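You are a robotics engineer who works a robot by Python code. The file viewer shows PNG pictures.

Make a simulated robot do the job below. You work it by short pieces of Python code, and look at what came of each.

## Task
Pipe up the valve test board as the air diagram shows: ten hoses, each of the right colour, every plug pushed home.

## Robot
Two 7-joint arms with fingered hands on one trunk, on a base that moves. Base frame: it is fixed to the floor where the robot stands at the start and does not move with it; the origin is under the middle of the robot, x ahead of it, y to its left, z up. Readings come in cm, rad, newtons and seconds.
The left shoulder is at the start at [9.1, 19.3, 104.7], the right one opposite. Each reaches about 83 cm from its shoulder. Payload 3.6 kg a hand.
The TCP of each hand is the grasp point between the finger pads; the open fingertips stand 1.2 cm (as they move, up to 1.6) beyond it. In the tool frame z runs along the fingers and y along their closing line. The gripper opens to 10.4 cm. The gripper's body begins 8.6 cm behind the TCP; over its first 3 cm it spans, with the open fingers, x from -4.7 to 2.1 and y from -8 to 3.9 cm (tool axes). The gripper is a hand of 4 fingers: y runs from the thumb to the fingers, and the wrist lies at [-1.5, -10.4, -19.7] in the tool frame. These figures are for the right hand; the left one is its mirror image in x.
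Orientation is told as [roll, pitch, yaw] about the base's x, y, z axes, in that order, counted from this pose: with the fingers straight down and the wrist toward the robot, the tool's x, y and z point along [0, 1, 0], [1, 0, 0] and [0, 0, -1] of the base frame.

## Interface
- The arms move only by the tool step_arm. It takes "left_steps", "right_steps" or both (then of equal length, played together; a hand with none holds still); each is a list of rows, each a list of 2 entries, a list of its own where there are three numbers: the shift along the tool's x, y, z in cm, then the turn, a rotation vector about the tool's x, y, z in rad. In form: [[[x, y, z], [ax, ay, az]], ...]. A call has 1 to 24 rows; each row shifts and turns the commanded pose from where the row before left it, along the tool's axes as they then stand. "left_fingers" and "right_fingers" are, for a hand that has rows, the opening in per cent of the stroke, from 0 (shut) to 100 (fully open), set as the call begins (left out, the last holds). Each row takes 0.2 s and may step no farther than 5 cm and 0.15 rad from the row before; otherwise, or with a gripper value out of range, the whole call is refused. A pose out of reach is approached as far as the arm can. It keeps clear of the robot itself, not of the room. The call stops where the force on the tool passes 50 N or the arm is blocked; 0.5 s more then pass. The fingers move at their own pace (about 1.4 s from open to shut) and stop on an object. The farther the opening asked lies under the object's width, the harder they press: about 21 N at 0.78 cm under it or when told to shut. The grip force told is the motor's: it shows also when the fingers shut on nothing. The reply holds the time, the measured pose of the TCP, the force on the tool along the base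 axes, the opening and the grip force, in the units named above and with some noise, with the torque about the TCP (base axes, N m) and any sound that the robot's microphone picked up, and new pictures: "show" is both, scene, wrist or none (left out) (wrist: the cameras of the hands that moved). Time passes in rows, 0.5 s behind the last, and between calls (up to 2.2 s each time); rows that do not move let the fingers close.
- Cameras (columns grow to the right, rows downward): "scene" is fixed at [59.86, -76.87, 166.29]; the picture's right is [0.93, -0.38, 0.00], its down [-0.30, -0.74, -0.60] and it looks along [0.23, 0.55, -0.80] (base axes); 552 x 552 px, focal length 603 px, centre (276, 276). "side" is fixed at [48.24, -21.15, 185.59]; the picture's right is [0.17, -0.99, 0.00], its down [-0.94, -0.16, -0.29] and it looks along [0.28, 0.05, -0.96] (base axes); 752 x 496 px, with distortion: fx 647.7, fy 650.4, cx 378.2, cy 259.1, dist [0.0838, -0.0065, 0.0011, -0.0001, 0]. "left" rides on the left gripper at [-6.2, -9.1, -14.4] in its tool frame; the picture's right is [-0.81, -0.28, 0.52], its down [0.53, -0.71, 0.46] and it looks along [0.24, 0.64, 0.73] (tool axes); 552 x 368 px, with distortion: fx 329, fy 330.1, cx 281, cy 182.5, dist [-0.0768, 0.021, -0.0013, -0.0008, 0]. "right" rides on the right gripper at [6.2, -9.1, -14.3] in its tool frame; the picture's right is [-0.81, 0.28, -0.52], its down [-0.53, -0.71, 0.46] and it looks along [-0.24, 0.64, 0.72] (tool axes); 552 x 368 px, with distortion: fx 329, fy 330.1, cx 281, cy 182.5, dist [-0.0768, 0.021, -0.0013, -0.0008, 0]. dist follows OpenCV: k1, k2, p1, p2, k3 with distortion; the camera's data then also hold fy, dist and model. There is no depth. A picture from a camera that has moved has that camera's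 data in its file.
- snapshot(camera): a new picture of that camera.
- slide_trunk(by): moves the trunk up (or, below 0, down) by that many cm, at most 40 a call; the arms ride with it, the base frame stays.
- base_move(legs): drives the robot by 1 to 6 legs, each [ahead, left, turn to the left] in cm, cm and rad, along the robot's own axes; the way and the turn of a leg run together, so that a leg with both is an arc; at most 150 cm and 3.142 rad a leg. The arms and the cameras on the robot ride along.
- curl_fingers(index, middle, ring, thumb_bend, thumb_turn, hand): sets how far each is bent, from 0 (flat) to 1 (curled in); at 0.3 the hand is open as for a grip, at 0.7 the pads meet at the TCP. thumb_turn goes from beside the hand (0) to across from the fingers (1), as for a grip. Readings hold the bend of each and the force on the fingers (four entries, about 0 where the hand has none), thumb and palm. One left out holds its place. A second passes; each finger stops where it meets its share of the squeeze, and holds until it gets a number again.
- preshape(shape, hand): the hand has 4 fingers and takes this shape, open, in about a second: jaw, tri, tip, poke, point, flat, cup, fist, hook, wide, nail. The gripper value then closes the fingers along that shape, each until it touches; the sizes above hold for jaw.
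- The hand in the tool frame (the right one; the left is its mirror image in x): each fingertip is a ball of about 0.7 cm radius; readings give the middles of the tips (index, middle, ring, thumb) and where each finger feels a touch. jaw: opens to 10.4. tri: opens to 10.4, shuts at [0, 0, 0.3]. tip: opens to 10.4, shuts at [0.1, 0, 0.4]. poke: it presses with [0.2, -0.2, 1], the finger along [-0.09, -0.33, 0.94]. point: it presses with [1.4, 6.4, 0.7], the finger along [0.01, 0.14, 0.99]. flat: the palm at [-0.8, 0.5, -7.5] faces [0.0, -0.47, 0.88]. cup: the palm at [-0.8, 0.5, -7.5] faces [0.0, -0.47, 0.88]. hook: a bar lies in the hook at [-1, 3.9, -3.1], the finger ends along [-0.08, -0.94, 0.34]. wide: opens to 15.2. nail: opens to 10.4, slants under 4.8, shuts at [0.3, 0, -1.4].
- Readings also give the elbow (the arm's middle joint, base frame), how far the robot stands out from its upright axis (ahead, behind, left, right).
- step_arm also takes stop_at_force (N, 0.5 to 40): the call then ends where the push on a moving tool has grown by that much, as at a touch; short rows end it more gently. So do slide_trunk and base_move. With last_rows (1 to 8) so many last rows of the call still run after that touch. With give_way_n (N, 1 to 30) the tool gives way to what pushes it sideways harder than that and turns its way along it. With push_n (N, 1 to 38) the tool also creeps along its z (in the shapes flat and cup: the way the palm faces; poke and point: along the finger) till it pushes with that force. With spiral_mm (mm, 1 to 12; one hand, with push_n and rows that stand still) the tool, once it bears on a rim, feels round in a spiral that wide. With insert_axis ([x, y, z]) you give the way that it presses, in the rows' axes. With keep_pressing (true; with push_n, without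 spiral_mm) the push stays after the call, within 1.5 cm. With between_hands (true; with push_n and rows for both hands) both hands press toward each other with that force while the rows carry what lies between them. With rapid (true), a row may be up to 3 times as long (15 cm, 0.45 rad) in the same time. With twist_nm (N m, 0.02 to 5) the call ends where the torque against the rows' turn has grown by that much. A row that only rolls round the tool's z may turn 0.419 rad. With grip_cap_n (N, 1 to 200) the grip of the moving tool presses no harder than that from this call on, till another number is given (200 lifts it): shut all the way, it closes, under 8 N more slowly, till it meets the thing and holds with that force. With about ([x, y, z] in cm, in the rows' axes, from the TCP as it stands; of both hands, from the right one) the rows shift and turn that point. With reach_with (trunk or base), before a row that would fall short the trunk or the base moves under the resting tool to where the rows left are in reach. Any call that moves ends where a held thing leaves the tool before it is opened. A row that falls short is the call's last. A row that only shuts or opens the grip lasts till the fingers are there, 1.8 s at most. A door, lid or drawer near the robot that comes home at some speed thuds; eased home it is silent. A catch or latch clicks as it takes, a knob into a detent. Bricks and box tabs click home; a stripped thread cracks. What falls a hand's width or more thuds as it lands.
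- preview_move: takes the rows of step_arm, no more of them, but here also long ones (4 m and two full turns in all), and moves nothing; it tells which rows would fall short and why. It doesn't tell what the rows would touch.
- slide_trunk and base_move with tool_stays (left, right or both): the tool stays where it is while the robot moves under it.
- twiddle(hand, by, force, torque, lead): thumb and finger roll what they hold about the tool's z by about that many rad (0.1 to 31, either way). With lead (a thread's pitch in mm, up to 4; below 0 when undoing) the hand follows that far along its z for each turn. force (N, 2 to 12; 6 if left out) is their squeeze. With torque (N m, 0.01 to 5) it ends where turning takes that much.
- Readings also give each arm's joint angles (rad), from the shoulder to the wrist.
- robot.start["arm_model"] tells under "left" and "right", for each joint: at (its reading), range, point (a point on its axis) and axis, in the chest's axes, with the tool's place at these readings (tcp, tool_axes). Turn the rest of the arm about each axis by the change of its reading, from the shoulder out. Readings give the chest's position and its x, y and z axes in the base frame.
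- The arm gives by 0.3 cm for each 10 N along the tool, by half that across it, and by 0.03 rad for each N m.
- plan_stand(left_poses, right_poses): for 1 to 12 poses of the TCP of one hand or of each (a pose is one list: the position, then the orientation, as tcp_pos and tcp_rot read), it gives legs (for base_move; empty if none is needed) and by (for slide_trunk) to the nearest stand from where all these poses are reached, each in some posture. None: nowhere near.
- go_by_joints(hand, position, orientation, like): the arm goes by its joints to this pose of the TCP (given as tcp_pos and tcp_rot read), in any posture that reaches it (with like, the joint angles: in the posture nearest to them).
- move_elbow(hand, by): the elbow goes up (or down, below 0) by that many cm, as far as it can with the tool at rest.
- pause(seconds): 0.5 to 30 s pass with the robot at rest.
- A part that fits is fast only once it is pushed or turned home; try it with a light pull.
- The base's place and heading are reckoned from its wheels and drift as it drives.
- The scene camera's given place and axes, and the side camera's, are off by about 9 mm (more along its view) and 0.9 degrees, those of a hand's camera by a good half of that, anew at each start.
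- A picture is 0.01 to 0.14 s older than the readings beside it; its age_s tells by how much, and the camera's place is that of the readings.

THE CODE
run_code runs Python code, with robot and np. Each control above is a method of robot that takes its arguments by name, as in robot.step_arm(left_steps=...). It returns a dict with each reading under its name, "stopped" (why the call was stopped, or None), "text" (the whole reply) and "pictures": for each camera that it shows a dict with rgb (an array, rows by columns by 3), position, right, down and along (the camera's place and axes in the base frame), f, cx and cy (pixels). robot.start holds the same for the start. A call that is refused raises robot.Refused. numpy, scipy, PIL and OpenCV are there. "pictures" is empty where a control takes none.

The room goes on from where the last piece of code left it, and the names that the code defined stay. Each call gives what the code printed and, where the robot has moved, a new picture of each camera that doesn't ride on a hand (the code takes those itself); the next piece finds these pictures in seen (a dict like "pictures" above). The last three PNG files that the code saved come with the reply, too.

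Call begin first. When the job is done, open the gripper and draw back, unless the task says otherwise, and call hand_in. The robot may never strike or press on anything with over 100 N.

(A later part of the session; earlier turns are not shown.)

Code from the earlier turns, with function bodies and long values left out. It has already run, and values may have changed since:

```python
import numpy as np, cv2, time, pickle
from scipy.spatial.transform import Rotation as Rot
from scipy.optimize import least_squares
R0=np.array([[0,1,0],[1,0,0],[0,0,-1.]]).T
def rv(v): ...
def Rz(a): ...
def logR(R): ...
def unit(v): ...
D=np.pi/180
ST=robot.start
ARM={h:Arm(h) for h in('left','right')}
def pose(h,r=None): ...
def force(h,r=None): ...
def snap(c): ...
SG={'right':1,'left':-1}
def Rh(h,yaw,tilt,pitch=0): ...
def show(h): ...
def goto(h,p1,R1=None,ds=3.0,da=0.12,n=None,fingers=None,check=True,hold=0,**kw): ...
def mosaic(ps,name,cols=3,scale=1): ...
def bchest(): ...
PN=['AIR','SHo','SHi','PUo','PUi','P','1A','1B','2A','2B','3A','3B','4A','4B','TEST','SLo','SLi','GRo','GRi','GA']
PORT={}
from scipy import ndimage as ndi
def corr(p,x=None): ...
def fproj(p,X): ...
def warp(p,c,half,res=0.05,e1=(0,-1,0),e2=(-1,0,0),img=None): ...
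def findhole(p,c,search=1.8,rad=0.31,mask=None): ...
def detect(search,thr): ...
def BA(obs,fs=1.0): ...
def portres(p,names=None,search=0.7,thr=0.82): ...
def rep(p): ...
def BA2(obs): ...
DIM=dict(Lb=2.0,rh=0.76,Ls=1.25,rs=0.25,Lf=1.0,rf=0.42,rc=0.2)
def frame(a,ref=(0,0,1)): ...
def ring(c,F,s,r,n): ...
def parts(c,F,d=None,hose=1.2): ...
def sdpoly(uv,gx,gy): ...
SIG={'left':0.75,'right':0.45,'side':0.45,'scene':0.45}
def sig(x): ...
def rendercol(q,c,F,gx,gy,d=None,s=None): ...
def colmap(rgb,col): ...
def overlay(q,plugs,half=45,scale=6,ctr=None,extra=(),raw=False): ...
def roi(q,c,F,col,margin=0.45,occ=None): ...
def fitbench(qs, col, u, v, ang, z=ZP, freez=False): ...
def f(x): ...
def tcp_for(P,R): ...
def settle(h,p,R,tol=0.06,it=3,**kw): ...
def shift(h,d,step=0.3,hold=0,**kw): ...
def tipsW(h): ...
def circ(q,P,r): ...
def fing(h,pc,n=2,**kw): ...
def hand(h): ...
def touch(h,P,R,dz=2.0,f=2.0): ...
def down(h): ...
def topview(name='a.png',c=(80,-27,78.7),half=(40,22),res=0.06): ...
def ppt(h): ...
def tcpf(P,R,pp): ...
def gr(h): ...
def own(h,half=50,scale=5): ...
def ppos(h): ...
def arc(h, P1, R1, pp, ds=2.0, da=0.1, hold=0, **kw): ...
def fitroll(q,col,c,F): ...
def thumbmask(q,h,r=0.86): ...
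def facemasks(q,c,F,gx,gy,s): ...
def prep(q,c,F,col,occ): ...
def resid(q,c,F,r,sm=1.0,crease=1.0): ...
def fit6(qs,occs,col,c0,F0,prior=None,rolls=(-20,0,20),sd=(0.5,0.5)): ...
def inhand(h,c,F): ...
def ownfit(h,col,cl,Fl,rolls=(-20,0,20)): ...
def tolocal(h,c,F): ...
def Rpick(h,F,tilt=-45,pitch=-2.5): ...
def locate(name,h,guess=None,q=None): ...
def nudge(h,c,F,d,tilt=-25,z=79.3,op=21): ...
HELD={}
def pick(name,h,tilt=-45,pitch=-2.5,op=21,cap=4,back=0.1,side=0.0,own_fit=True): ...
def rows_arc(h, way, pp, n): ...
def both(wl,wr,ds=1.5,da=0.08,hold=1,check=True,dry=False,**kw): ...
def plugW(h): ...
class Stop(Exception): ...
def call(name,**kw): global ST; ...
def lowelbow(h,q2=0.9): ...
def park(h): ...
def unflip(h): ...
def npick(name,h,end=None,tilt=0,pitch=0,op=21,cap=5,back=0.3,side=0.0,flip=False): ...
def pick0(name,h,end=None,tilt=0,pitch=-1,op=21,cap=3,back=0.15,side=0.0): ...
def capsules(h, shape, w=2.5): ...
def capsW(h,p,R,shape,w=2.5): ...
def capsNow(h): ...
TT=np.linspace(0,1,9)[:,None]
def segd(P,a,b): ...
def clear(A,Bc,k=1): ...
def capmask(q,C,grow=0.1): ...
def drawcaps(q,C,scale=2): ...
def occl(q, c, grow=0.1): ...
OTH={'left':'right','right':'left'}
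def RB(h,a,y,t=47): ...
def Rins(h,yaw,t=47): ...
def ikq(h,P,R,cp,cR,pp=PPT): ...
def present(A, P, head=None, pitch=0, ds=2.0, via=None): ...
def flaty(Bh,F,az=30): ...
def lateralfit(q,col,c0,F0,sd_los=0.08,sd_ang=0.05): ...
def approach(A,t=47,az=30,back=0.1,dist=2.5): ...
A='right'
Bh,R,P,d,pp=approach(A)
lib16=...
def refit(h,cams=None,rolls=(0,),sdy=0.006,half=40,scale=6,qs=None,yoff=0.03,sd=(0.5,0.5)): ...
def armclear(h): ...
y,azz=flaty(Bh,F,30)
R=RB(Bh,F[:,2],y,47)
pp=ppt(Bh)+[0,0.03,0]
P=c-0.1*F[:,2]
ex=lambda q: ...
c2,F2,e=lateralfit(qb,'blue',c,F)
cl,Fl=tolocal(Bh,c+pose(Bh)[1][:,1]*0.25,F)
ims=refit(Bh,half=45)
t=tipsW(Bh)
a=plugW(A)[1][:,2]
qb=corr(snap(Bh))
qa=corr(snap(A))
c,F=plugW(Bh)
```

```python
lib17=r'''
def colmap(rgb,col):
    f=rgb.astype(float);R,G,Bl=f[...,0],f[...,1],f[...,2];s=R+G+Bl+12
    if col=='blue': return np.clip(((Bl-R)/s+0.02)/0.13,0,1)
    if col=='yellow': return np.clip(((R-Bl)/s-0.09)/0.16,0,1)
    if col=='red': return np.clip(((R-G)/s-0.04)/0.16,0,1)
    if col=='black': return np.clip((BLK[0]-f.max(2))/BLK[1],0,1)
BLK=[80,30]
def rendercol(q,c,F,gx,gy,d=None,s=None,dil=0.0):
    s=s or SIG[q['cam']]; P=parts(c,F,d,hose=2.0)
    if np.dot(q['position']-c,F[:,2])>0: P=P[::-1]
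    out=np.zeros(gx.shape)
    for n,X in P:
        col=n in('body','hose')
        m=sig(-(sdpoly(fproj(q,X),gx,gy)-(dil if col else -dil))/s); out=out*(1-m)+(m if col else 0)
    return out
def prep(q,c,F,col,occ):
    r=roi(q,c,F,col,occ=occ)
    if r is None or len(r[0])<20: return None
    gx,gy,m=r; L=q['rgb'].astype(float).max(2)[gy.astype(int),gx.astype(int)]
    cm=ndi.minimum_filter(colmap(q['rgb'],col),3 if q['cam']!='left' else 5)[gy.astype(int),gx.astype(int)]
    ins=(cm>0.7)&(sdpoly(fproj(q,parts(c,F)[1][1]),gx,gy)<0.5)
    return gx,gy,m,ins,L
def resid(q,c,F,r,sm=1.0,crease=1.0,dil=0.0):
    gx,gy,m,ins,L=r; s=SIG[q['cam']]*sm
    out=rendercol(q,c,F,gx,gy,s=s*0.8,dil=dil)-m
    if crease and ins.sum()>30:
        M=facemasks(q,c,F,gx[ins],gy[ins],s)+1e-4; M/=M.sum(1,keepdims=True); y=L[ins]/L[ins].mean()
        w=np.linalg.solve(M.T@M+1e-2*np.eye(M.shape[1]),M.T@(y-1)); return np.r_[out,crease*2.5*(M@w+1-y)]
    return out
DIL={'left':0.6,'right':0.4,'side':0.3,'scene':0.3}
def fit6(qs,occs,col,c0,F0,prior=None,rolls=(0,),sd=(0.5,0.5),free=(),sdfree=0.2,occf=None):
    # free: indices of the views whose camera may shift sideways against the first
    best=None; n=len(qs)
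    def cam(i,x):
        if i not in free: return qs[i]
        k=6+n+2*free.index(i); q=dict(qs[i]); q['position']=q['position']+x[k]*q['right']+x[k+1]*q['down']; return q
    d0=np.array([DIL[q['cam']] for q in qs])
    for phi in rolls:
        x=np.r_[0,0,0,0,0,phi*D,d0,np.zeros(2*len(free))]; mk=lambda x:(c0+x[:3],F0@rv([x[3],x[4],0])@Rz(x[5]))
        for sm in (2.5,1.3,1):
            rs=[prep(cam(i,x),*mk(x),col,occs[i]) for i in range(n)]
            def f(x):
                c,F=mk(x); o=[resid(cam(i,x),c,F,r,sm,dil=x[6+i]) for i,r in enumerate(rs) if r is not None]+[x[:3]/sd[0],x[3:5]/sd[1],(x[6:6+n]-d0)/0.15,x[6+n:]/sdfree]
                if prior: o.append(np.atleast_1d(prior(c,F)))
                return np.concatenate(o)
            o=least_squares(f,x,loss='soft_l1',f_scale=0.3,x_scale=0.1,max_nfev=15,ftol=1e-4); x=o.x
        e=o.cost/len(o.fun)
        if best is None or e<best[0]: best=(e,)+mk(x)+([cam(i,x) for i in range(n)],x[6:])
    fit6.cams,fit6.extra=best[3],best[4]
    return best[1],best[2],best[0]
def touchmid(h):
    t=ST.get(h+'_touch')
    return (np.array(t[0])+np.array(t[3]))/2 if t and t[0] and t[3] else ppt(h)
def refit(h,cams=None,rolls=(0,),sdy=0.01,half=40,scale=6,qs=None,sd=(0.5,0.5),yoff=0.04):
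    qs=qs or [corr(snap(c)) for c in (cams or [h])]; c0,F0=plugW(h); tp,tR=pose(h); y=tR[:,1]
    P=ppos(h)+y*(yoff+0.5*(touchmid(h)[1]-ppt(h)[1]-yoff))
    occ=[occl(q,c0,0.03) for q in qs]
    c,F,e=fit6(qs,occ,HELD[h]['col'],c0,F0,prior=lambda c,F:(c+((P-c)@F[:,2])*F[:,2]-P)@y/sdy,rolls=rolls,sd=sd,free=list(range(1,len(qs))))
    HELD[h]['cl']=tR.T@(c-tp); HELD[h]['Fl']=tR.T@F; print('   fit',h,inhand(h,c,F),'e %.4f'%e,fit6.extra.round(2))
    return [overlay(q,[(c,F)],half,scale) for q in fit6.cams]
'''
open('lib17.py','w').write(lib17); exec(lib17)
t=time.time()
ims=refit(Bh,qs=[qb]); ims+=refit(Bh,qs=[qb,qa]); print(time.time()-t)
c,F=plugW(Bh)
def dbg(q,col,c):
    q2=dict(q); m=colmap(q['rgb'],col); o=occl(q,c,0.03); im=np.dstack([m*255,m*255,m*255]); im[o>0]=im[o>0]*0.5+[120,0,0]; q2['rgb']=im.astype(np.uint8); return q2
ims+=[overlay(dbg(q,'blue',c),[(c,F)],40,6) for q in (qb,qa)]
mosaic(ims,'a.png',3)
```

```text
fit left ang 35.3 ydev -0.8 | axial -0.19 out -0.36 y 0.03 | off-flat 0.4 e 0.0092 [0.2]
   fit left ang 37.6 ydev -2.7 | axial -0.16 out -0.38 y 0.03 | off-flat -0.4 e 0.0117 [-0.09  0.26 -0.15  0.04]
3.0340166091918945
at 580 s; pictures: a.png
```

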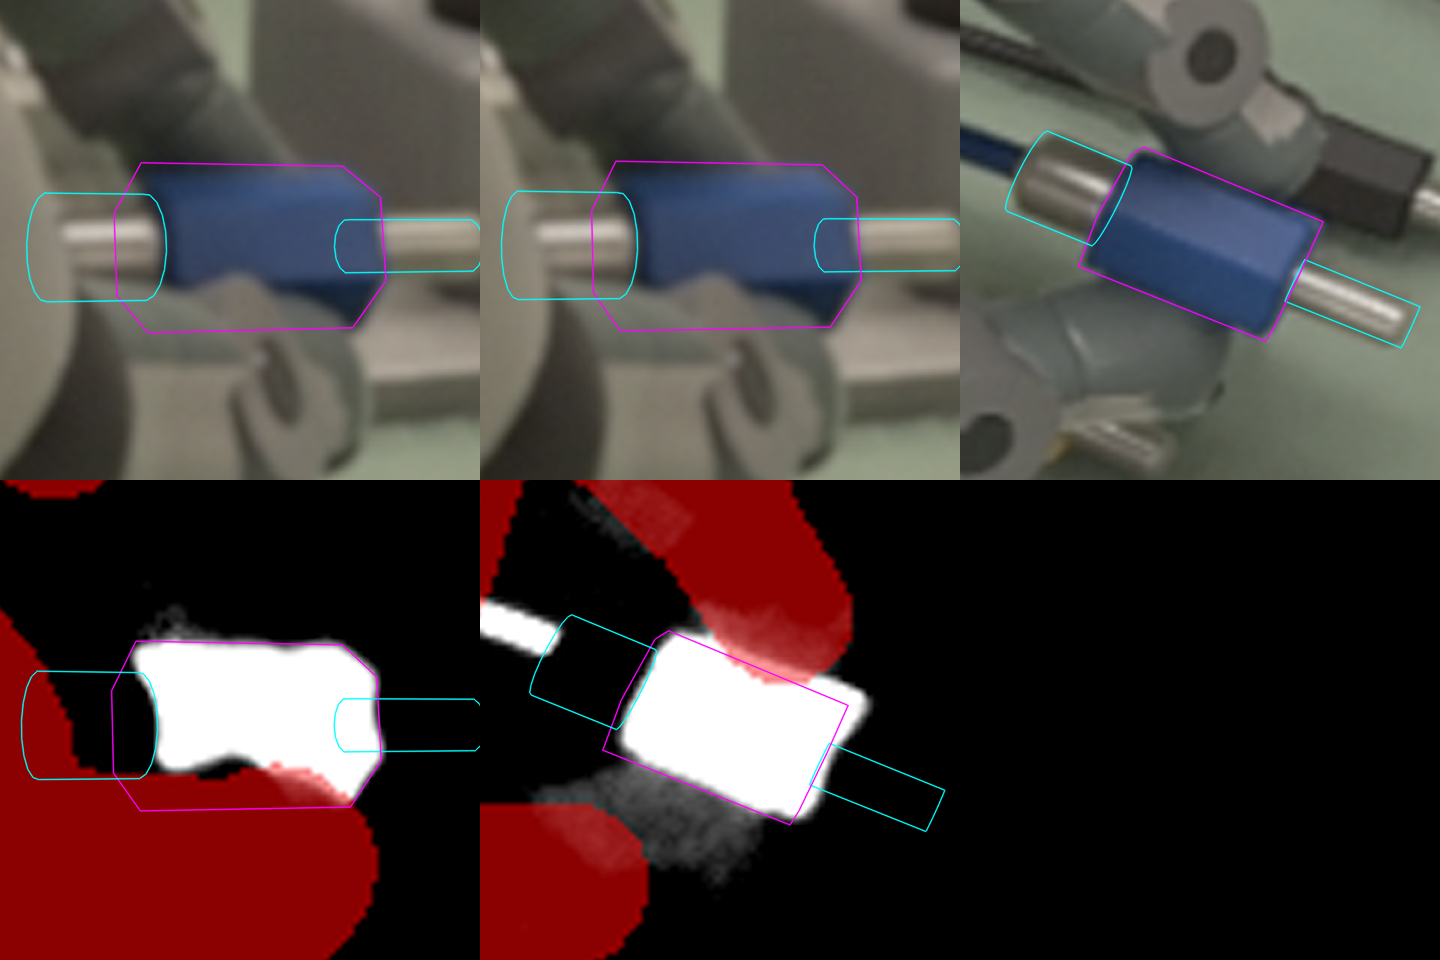

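```python
lib18=r'''
DONE={}
def boxd(P,lo,hi): 
    d=np.maximum(np.maximum(np.array(lo)-P,P-np.array(hi)),0); return np.linalg.norm(d,axis=1)
def envd(P,plugs=True,hoseh=0):
    d=[P[:,2]-78.0,boxd(P,(87.2,-64,70),(97.7,7.6,82.65)),boxd(P,(87.8,3.3,70),(91.3,6.6,84.4)),boxd(P,(87.2,-64,70),(92.3,-59,84)),
       boxd(P,(50,13,70),(125,70,83)),boxd(P,(50,-130,70),(125,-70,84)),boxd(P,(97,19,70),(125,70,110)),boxd(P,(97,-130,70),(125,-76,110))]
    dd=-(P[:,0]-98.2-(P[:,2]-78)*0.577)*0.866; dv=np.maximum(np.maximum(-49.7-P[:,1],P[:,1]+7.1),0)
    d.append(np.where(dv>0,np.hypot(np.maximum(dd,0),dv),dd))
    if plugs:
        for k in DONE:
            X=PORT[k]; d+=[segd(P,X+[0,0,0.4],X+[0,0,1.4])-0.78,segd(P,X+[0,0,1.4],X+[0,0,2.6])-0.46]
            if hoseh: d.append(segd(P,X,X+[0,0,hoseh])-0.3)
    return np.array(d)
def envclear(C,**kw):
    out=(9e9,'',0)
    P=np.concatenate([a+TT*(b-a) for n,a,b,r in C]); r=np.repeat([c[3] for c in C],len(TT)); d=envd(P,**kw)-r
    i,j=np.unravel_index(d.argmin(),d.shape); return round(float(d[i,j]),2),C[j//len(TT)][0],int(i)
CAMT={}
def camtool(h):
    if h not in CAMT:
        q=corr(snap(h)); tp,tR=pose(h); CAMT[h]=(tR.T@(q['position']-tp),tR.T@np.array([q['right'],q['down'],q['along']]).T,q)
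    return CAMT[h]
def camat(h,p,R):
    o,M,q=camtool(h); q=dict(q); q['position']=p+R@o; q['right'],q['down'],q['along']=(R@M).T; return q
def fastclear(A,Bc):
    PA=np.concatenate([a+TT[::2]*(b-a) for n,a,b,r in A]); ra=np.repeat([c[3] for c in A],5)
    PB=np.concatenate([a+TT[::2]*(b-a) for n,a,b,r in Bc]); rb=np.repeat([c[3] for c in Bc],5)
    return float((np.linalg.norm(PA[:,None]-PB[None],axis=2)-ra[:,None]-rb[None]).min())
def ikfrom(h,p,R,q0=None,marg=0.12):
    cp,cR=bchest(); q,e,a=ARM[h].ik(cR.T@(p-cp),cR.T@R,ST[h+'_joint angles'] if q0 is None else q0,marg=marg,it=40)
    return q if e<0.1 and a<0.01 else None
def findview(h,T,want,others,N=2500,dist=(17,26),seed=0,keep=6):
    g=np.random.default_rng(seed); o,M,q0=camtool(h); out=[]; want=unit(want); sh=ST[h+'_shape']
    for i in range(N):
        R=Rh(h,g.uniform(-60,60),g.uniform(-10,75),g.uniform(-35,25))
        px=g.uniform(50,240); py=g.uniform(60,310)
        if h=='left': px=552-px
        d=R@M@unit([(px-281)/329,(py-182)/330,1]); L=g.uniform(*dist); cost=np.arccos(np.clip(d@want,-1,1))/D+L*1.2
        if cost>75: continue
        p=T-d*L-R@o; out.append((cost,p,R,d,L))
    out.sort(key=lambda x:x[0]); res=[]
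    for cost,p,R,d,L in out:
        C=capsW(h,p,R,sh,3.0)
        if envclear(C,hoseh=14)[0]<2.5 or min(fastclear(C,O) for O in others)<2.5: continue
        eye=T-d*L; ok=True
        for dz in(-1.6,):
            S=eye+np.linspace(0.1,0.97,25)[:,None]*(T+[0,0,dz]-eye)
            if min(segd(S,a,b).min()-r for O in others[:1] for n,a,b,r in O)<0.15: ok=False
        if not ok: continue
        q=ikfrom(h,p,R)
        if q is None or q[1]>1.3: continue
        res.append((cost,p,R,d,L))
        if len(res)>=keep: break
    return res
def pathclear(h,way,pp=None,others=None,n=6,hoseh=0):
    pp=np.zeros(3) if pp is None else pp; p,R=pose(h); P=p+R@pp; out=[9e9,None,9e9]; others=others or capsNow(OTH[h]); t=np.array(ST[h+'_fingertips'])
    for P1,R1 in way:
        w=logR(R.T@R1)
        for s in np.linspace(0,1,n+1)[1:]:
            Rn=R@rv(w*s); C=capsW(h,P+(np.array(P1)-P)*s-Rn@pp,Rn,ST[h+'_shape'],t[0,1]-t[3,1]); e=envclear(C,hoseh=hoseh)
            if e[0]<out[0]: out[0],out[1]=e[0],e[1:]
            out[2]=min(out[2],round(fastclear(C,others),2))
        P,R=np.array(P1),R1
    return out
def upright(h,yaw):
    # tool orientation that makes the held plug vertical
    a=HELD[h]['Fl'][:,2]; yl=unit(np.array([0,1.,0])-a[1]*a); L=np.c_[a,yl,np.cross(a,yl)]
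    aw=np.array([0,0,-1.]); yw=np.array([np.cos(yaw*D),SG[h]*np.sin(yaw*D),0]); return np.c_[aw,yw,np.cross(aw,yw)]@L.T
def tipl(h): return HELD[h]['cl']+HELD[h]['Fl'][:,2]*(DIM['Lb']/2+DIM['Ls'])
def mv(h,way,**kw): return both(way if h=='left' else None,way if h=='right' else None,**kw)
'''
open('lib18.py','w').write(lib18); exec(lib18)
DIM['Ls']=1.22
port='SLo'; X=PORT[port]; R=upright(Bh,90); pp=ppt(Bh); off=R@(pp-tipl(Bh))
CB=[capsW(Bh,X+[0,0,z]+off-R@pp,R,'tip') for z in(1,-1.2,5)]
print([envclear(C) for C in CB])
t=time.time(); V=findview(A,X+[0,0,3],(0.35,0.8,-0.5),CB); print(time.time()-t)
for v in V: print(round(v[0]),v[1].round(1),(Rot.from_matrix(v[2]@R0.T).as_euler('xyz')/D).round(),v[3].round(2),round(v[4]))
Rm=pose(Bh)[1]@rv(logR(pose(Bh)[1].T@R)*0.55)
way=[(np.array([83,-49,89.]),Rm),(X+[-3,0,6]+off,R)]
print(pathclear(Bh,way,pp)); mv(Bh,way,dry=True)
```

```text
[(2.3, 't0', 1), (0.1, 't0', 1), (6.3, 't0', 1)]
1.7923071384429932
32 [101.6 -59.5  86.1] [  0. -15.  37.] [ 0.36  0.74 -0.57] 22
33 [101.  -56.1  86.4] [ -7. -26.  56.] [ 0.43  0.8  -0.42] 22
33 [100.2 -55.5  86. ] [  1. -25.  47.] [ 0.46  0.76 -0.46] 22
33 [ 99.9 -60.2  85.9] [  0. -19.  44.] [ 0.4   0.79 -0.46] 25
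34 [ 99.9 -55.4  87.3] [  7. -28.  41.] [ 0.45  0.73 -0.51] 22
35 [ 99.9 -57.5  89.1] [ 15. -32.  34.] [ 0.42  0.76 -0.5 ] 25
[4.71, ('t0', 0), 9.1]
every row is in reach
at 580 s; pictures: scene, side
```

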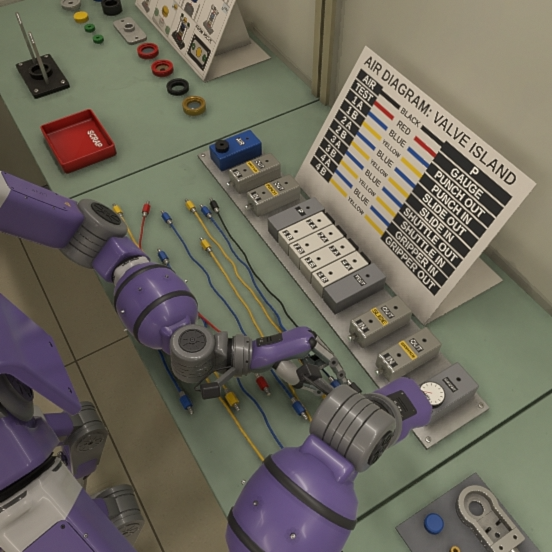

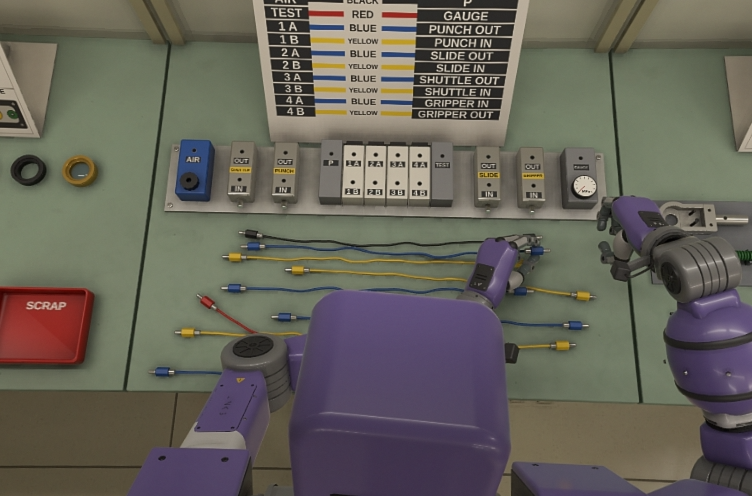

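```python
goto(A,[86,-64,94],Rh(A,20,20,0))
mv(Bh,way,ds=2,da=0.1,hold=1); gr(Bh); show(Bh); print(armclear(Bh))
VR=Rh(A,32,15,-12); Vp=np.array([94,-60,90.])
print(pathclear(A,[(Vp,VR)],others=CB[0]),fproj(camat(A,Vp,VR),X+[0,0,3]),unit(X+[0,0,3]-camat(A,Vp,VR)['position']))
goto(A,Vp,VR)
arc(Bh,X+[0,0,2.0]+off,R,pp,hold=2); gr(Bh)
qb=corr(snap(Bh)); qa=corr(snap(A))
ims=refit(Bh,qs=[qb,qa]); mosaic(ims,'a.png',2); mosaic([qb,qa],'b.png',2,1.5)
```

```text
left w 0.78 gf 9.0 ff 8.5 8.6 tips [-0.09  0.95  0.41] [-0.07 -1.29  0.32] touch [[-0.21, 0.56, 0.37], [-0.12, -0.71, 0.29]] F [-0.3 -0.1 -0.1]
left pos [ 92.21 -45.8   91.11] tilt,pitch,yaw [ 37.4  -2.6 -89.7] F [-0.3 -0.1 -0.1] w 0.78 gf 9.0 q [ 2.47 -0.16 -2.47  1.25  0.52 -0.03  1.02]
24.2
[6.35, ('t1', 3), 8.99] [[161.865 151.513]] [ 0.45   0.635 -0.627]
  left w 0.75 gf 8.9 ff 8.7 8.6 tips [-0.09  0.95  0.41] [-0.07 -1.29  0.32] touch [[-0.16, 0.57, 0.38], [-0.03, -0.74, 0.24]] F [ 0.5  0.1 -0.3]
   fit left ang 35.4 ydev -1.2 | axial 0.00 out -0.29 y 0.06 | off-flat 7.0 e 0.0073 [-0.11  0.4  -0.02 -0.07]
at 588 s; pictures: scene, side, a.png, b.png
```

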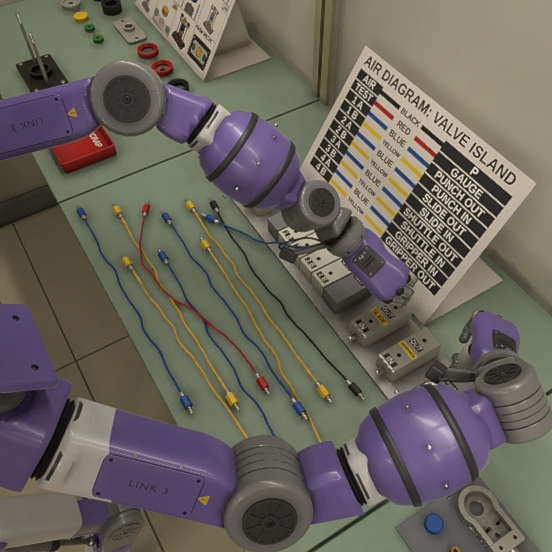

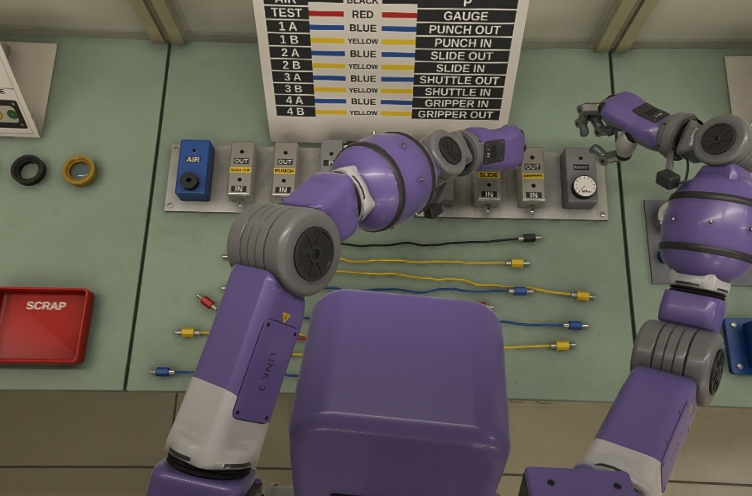

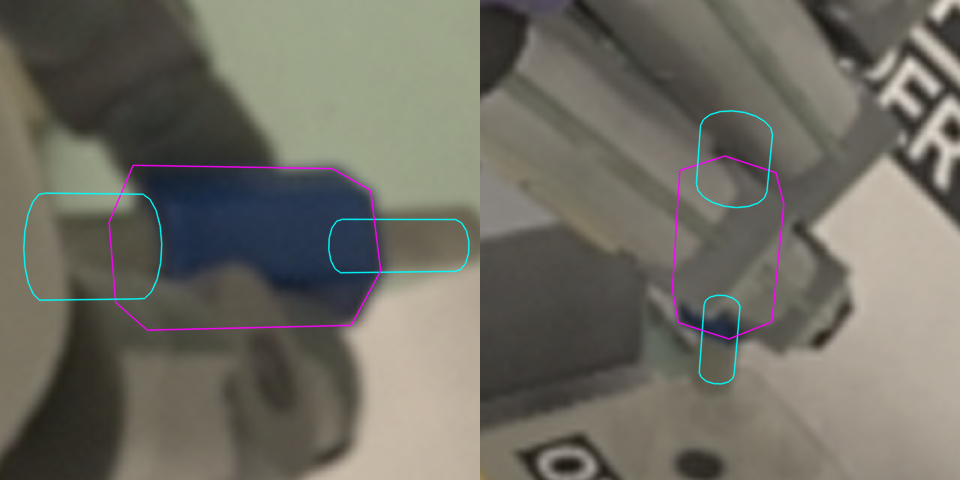

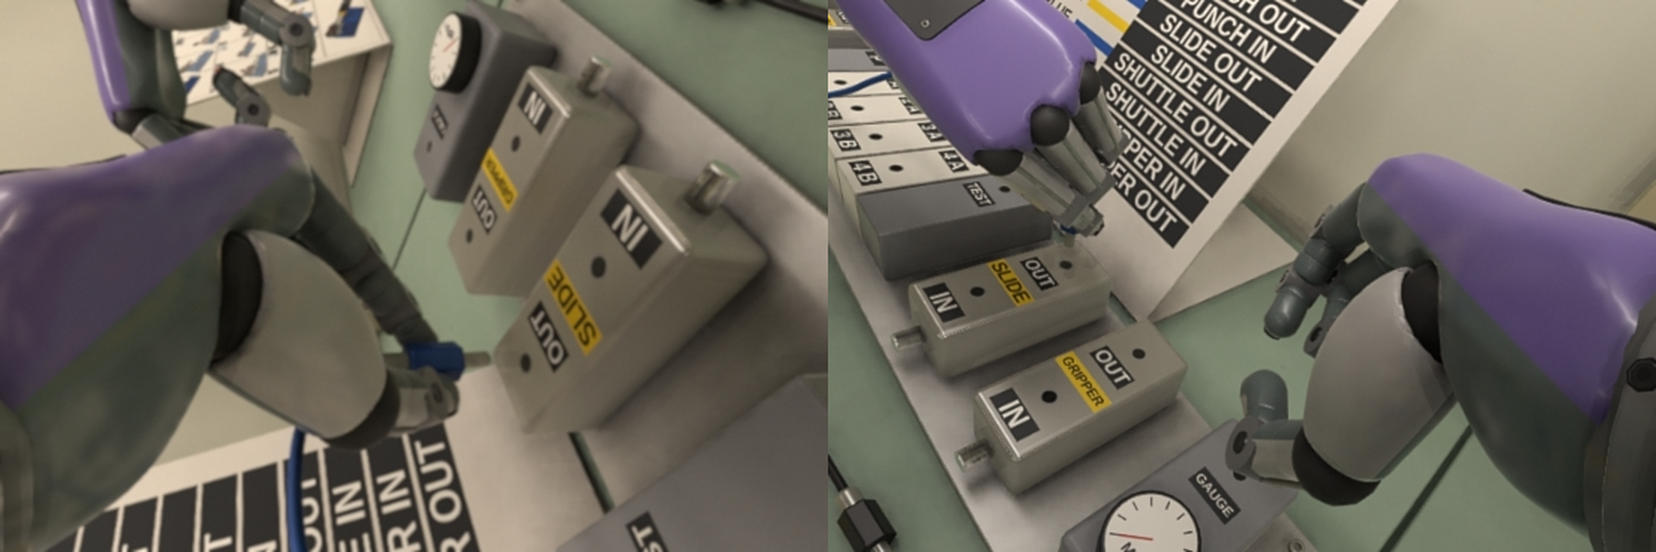

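```python
lib19=r'''
def camfix(q,near,names=None,thr=0.8,search=0.7,occ=None):
    # shift of the camera (3D, with a prior) that puts the seen holes on the known ports
    rows=[];rhs=[];used=[]
    for k in names or PN:
        if k in DONE or np.linalg.norm(PORT[k]-near)>14: continue
        r=findhole(q,PORT[k],search,mask=occ)
        if r and r[1]>thr:
            d=unit(r[2]-q['position']); w=1/(0.03+0.008*np.linalg.norm(PORT[k]-near)); M=np.eye(3)-np.outer(d,d)
            rows.append(M*w); rhs.append(M@(PORT[k]-r[2])*w); used.append(k)
    if not used: return np.zeros(3),used
    rows.append(np.eye(3)/0.15); rhs.append(np.zeros(3))
    return np.linalg.lstsq(np.vstack(rows),np.concatenate(rhs),rcond=None)[0],used
def shifted(q,d): q=dict(q); q['position']=q['position']+d; return q
def aim(h,port,q=None):
    q=q or corr(snap(h)); X=PORT[port]; occ=capmask(q,[c for c in capsNow(h) if c[0] not in('w0','w1','cam','br')],0.25)
    d,used=camfix(q,X,occ=occ); c,F=plugW(h); tip=c+F[:,2]*(DIM['Lb']/2+DIM['Ls'])+d
    print('   aim: cam shift',d.round(2),used,'tip-port',(tip-X).round(2),'axis',F[:,2].round(3)); return tip-X,d,q
def portring(X,r=0.31): return ring(X,np.eye(3),0,r,20)
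'''
open('lib19.py','w').write(lib19); exec(lib19)
R=upright(Bh,90); off=R@(pp-tipl(Bh))
e,d,q=aim(Bh,port,qb)
arc(Bh,X+[0,0,0.6]+off-d,R,pp,ds=0.7,hold=2)
qb=corr(snap(Bh)); qa=corr(snap(A)); ims=refit(Bh,qs=[qb],sd=(0.3,0.05)); e,d,q=aim(Bh,port,qb)
da,used=camfix(qa,X); print(da,used)
c,F=plugW(Bh)
mosaic([overlay(shifted(qb,d),[(c+d,F)],40,8,ctr=X+[0,0,1],extra=[portring(X)]),overlay(shifted(qa,da),[(c+d,F)],26,12,ctr=X+[0,0,1],extra=[portring(X)]),overlay(shifted(qa,da),[(c+d,F)],26,12,ctr=X+[0,0,1],raw=True)],'a.png',3)
```

```text
aim: cam shift [-0.07 -0.01 -0.04] ['SLo', 'SLi', 'GRo', 'GRi'] tip-port [ 0.   -0.08  1.89] axis [ 0.041 -0.032 -0.999]
   fit left ang 35.3 ydev -0.2 | axial -0.21 out -0.41 y 0.08 | off-flat 8.4 e 0.0103 [-0.24]
   aim: cam shift [-0.13  0.03 -0.12] ['SLo', 'SLi', 'GRo', 'GRi'] tip-port [-0.08  0.11  0.75] axis [ 0.006 -0.011 -1.   ]
[-0.057  0.056  0.018] ['4B', 'SLo', 'SLi', 'GRo', 'GRi']
at 589 s; pictures: scene, side, a.png
```

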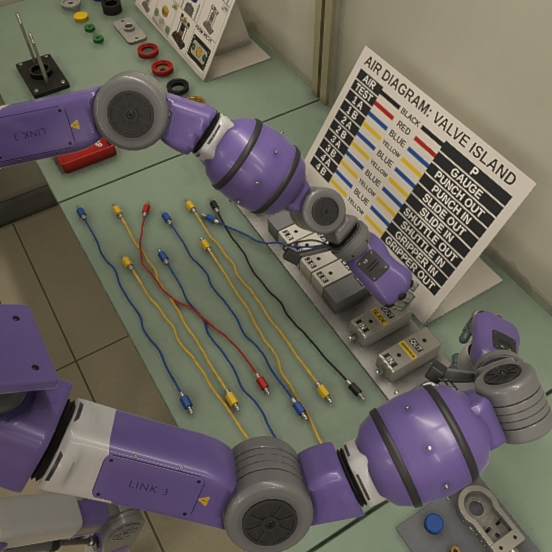

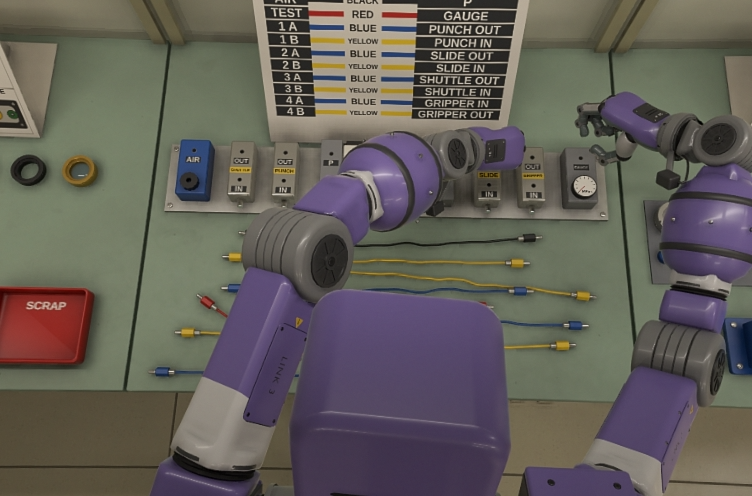

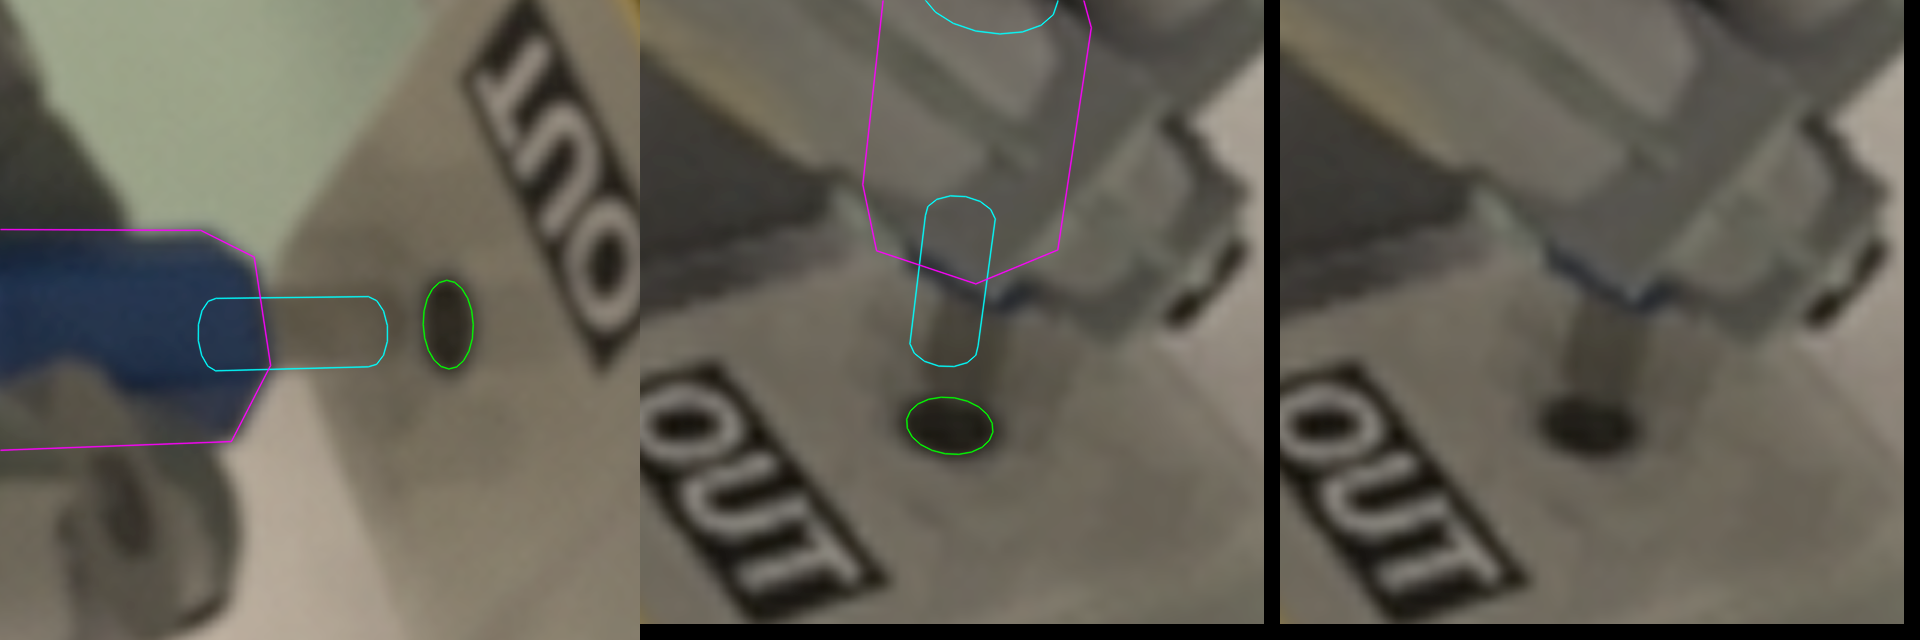

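```python
def tipW(h): c,F=plugW(h); return c+F[:,2]*(DIM['Lb']/2+DIM['Ls'])
for i in range(9):
    r=shift(Bh,[0,0,-0.22],0.11,hold=3); f=force(Bh)
    print(i,'tip-port',(tipW(Bh)+d-X).round(2),'F',f.round(1),end=' '); gr(Bh)
    if f[2]>4.0: break
qb=corr(snap(Bh)); qa=corr(snap(A))
mosaic([overlay(qb,[],40,7,ctr=X+[0,0,1],raw=True),overlay(qa,[],28,10,ctr=X+[0,0,1],raw=True)],'a.png',2)
```

```text
0 tip-port [ 0.01 -0.01  0.45] F [ 0.   0.3 -0.2]   left w 0.75 gf 8.7 ff 8.7 8.8 tips [-0.09  0.95  0.41] [-0.07 -1.29  0.32] touch [[-0.19, 0.56, 0.38], [-0.11, -0.68, 0.29]] F [ 0.   0.3 -0.2]
1 tip-port [-0.04 -0.18  0.16] F [-0.  -0.3  0.1]   left w 0.75 gf 9.5 ff 8.7 8.7 tips [-0.09  0.95  0.41] [-0.07 -1.29  0.32] touch [[-0.17, 0.59, 0.44], [-0.05, -0.72, 0.29]] F [-0.  -0.3  0.1]
2 tip-port [-0.11 -0.01  0.01] F [ 0.1 -0.2  0.6]   left w 0.75 gf 8.6 ff 8.9 8.8 tips [-0.09  0.95  0.41] [-0.13 -1.21  0.38] touch [[-0.05, 0.64, 0.4], [-0.17, -0.78, 0.29]] F [ 0.1 -0.2  0.6]
3 tip-port [-0.11  0.04 -0.12] F [ 0.7 -0.1  2.1]   left w 0.75 gf 9.5 ff 9.1 8.8 tips [-0.09  0.95  0.41] [ 0.02 -1.15  0.33] touch [[-0.12, 0.56, 0.36], [0.06, -0.72, 0.34]] F [ 0.7 -0.1  2.1]
4 tip-port [-0.   -0.09 -0.18] F [ 0.7 -1.   4. ]   left w 0.75 gf 9.0 ff 9.3 8.9 tips [-0.09  0.95  0.41] [ 0.02 -1.15  0.33] touch [[-0.12, 0.54, 0.41], [0.0, -0.68, 0.25]] F [ 0.7 -1.   4. ]
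5 tip-port [-0.03 -0.08 -0.48] F [ 0.1 -1.2  5. ]   left w 0.92 gf 8.7 ff 9.7 9.0 tips [-0.09  0.95  0.41] [-0.01 -1.22  0.23] touch [[-0.06, 0.59, 0.41], [-0.05, -0.59, 0.32]] F [ 0.1 -1.2  5. ]
at 596 s; pictures: scene, side, a.png
```

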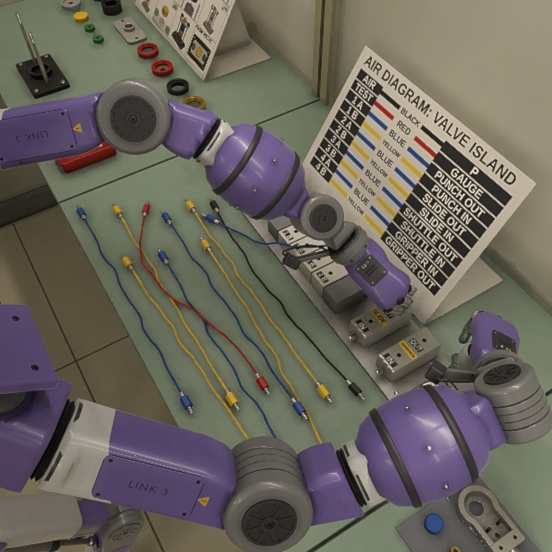

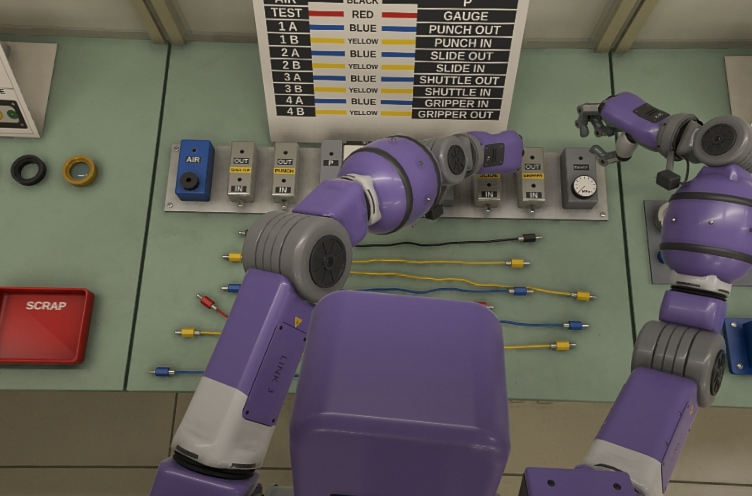

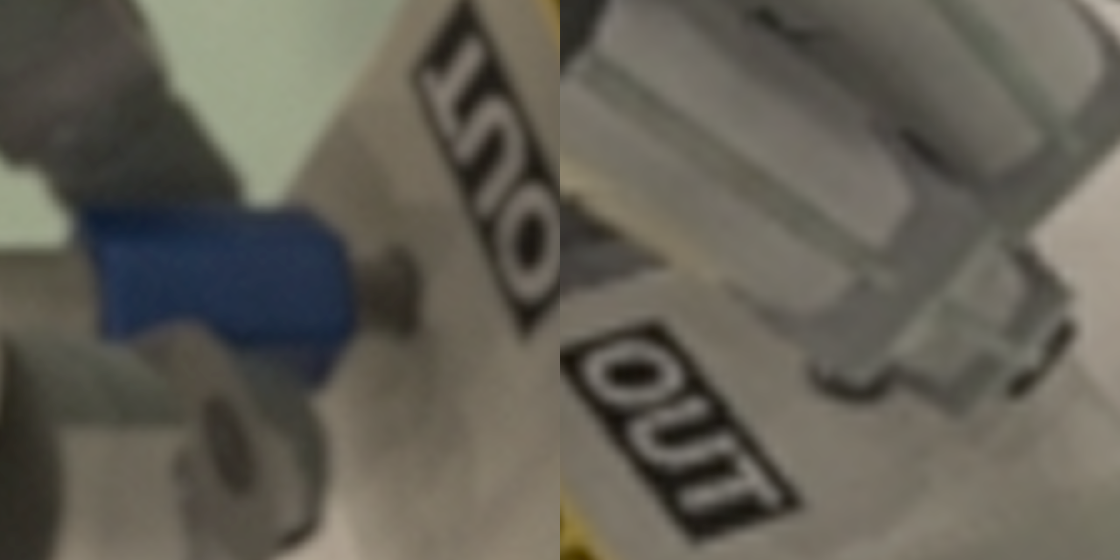

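```python
import inspect,glob,os
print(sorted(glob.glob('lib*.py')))
import re
tot=0
for f in sorted(glob.glob('lib*.py'),key=lambda s:int(re.sub(r'\D','',s) or 1)):
    s=open(f).read(); tot+=len(s); print(f,len(s),re.findall(r'^def (\w+)',s,flags=re.M))
print(tot)
```

```text
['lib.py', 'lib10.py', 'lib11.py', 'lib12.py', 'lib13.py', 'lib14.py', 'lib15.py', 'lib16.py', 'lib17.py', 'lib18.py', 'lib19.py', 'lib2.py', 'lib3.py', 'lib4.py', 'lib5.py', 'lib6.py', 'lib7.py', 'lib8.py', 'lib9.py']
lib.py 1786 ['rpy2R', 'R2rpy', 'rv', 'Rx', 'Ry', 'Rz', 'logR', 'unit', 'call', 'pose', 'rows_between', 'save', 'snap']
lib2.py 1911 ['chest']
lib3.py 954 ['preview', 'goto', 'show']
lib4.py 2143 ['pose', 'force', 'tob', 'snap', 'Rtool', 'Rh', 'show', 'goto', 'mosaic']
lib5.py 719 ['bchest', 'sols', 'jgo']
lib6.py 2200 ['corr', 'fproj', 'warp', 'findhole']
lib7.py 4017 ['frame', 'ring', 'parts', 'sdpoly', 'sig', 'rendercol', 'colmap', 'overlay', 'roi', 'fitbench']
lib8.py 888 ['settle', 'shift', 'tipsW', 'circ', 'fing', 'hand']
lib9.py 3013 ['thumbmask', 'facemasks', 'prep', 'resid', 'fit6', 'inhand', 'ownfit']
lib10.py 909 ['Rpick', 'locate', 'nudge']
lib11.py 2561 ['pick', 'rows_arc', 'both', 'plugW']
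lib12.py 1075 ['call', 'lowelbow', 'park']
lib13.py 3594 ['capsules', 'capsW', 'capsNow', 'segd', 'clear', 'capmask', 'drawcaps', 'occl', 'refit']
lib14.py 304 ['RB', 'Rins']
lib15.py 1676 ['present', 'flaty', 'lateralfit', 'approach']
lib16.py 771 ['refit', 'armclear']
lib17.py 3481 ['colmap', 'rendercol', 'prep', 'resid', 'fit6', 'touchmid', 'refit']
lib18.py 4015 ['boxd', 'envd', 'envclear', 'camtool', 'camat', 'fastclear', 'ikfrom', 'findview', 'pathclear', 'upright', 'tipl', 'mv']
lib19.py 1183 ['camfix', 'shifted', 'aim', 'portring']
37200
at 596 s; pictures: none, as the robot has not moved
```

```python
h='left'; X=PORT['SLo']
show(h); gr(h); print('tip',(tipW(h)+d-X).round(2),'tips z',tipsW(h)[:,2].round(2))
ims=[own(h,50,6)]
for i in range(4):
    r=shift(h,[0,0,-0.15],0.05,hold=2)
    print('tip',(tipW(h)+d-X).round(2),'tips z',tipsW(h)[:,2].round(2),'F',force(h).round(1),'M',ST[h+'_moment']); gr(h)
    if force(h)[2]>12: break
ims.append(own(h,50,6))
q=corr(snap('right')); ims.append(overlay(q,[],50,6,ctr=X,raw=True))
mosaic(ims,'a.png',3)
print(r['text'])
```

```text
left pos [ 95.31 -45.91  84.61] tilt,pitch,yaw [ 35.6  -0.9 -89.9] F [ 0.1 -1.2  5. ] w 0.92 gf 8.7 q [ 2.25 -0.24 -2.54  0.92  0.15  0.12  1.35]
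  left w 0.92 gf 8.7 ff 9.7 9.0 tips [-0.09  0.95  0.41] [-0.01 -1.22  0.23] touch [[-0.06, 0.59, 0.41], [-0.05, -0.59, 0.32]] F [ 0.1 -1.2  5. ]
tip [-0.03 -0.08 -0.48] tips z [84.24 84.4 ]
tip [ 0.01 -0.06 -0.52] tips z [84.18 84.36] F [ 0.6 -1.3  5.8] M [-0.01, -0.02, -0.01]
  left w 0.93 gf 9.4 ff 10.1 9.2 tips [-0.12  1.09  0.42] [-0.01 -1.22  0.23] touch [[0.01, 0.59, 0.41], [-0.05, -0.65, 0.34]] F [ 0.6 -1.3  5.8]
tip [-0.11 -0.16 -0.49] tips z [84.23 84.39] F [-0.3 -0.9  8.1] M [0.0, -0.01, -0.01]
  left w 0.93 gf 9.5 ff 9.5 9.1 tips [-0.12  1.01  0.39] [-0.01 -1.22  0.23] touch [[-0.06, 0.58, 0.44], [0.01, -0.78, 0.38]] F [-0.3 -0.9  8.1]
tip [-0.09 -0.17 -0.54] tips z [84.18 84.34] F [-0.9  0.   8.7] M [0.02, -0.02, 0.03]
  left w 0.93 gf 9.0 ff 9.3 9.7 tips [-0.12  1.01  0.39] [-0.01 -1.22  0.23] touch [[-0.07, 0.61, 0.4], [-0.02, -0.73, 0.36]] F [-0.9  0.   8.7]
tip [ 0.02 -0.04 -0.54] tips z [84.18 84.33] F [-0.7  0.3 10.4] M [0.0, 0.01, 0.02]
  left w 0.93 gf 8.9 ff 9.4 9.9 tips [-0.12  1.01  0.39] [-0.01 -1.22  0.23] touch [[-0.16, 0.58, 0.41], [-0.01, -0.7, 0.24]] F [-0.7  0.3 10.4]
t: 599.9
left_tcp_pos: [100.86, -31.96, 84.55]
left_tcp_rot: [0.627, -0.019, -1.428]
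left_force: [-1.0, -0.2, 11.5]
left_mean force: [-0.71, 0.18, 10.43]
left_moment: [0.0, 0.01, 0.02]
left_grip_width: 0.93
left_grasp_force: 8.9
left_shape: tip
left_bend: [0.67, 1.0, 1.0, 0.66, 1.0]
left_finger forces: [9.4, 0.0, 0.0, 0.1, 9.9, 0.0]
left_fingertips: [[-0.12, 1.01, 0.39], [0.85, -0.23, -5.92], [2.49, -0.44, -6.58], [-0.01, -1.22, 0.23]]
left_touch: [[-0.16, 0.58, 0.41], -, -, [-0.01, -0.7, 0.24]]
left_joint angles: [2.243, -0.216, -2.489, 0.929, -0.136, 0.117, 1.59]
left_elbow: [68.37, -8.54, 115.33]
right_tcp_pos: [101.36, -46.07, 90.02]
right_tcp_rot: [0.262, -0.211, 0.703]
right_force: [0.3, -0.5, 0.5]
right_mean force: [0.03, -0.03, 0.21]
right_moment: [0.03, -0.01, -0.05]
right_grip_width: 1.65
right_grasp_force: 0.0
right_shape: nail
right_bend: [0.73, 0.93, 0.95, 0.5, 1.0]
right_finger forces: [0.0, 0.0, 0.1, 0.0, 0.0, 0.0]
right_fingertips: [[0.32, 1.48, -1.37], [-0.79, -0.34, -4.67], [-2.48, -0.64, -5.47], [0.12, -1.53, -1.55]]
right_joint angles: [1.452, 0.632, -0.25, 0.958, 1.351, -1.356, -0.667]
right_elbow: [66.7, -57.16, 100.35]
left joints allow a turn about the tool's z of: [0.349, -1.92]
trunk travel left (down, up): [-37.3, 16.3]
robot x, y, heading: [32.33, -24.16, 0.134]
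stands out: [70.6, 26.8, 26.0, 51.4]
chest position: [38.09, -23.38, 114.49]
chest axes: [[0.8551, 0.1122, -0.5061], [-0.1302, 0.9915, -0.0002], [0.5018, 0.066, 0.8624]]
at 600 s; pictures: scene, side, a.png
```

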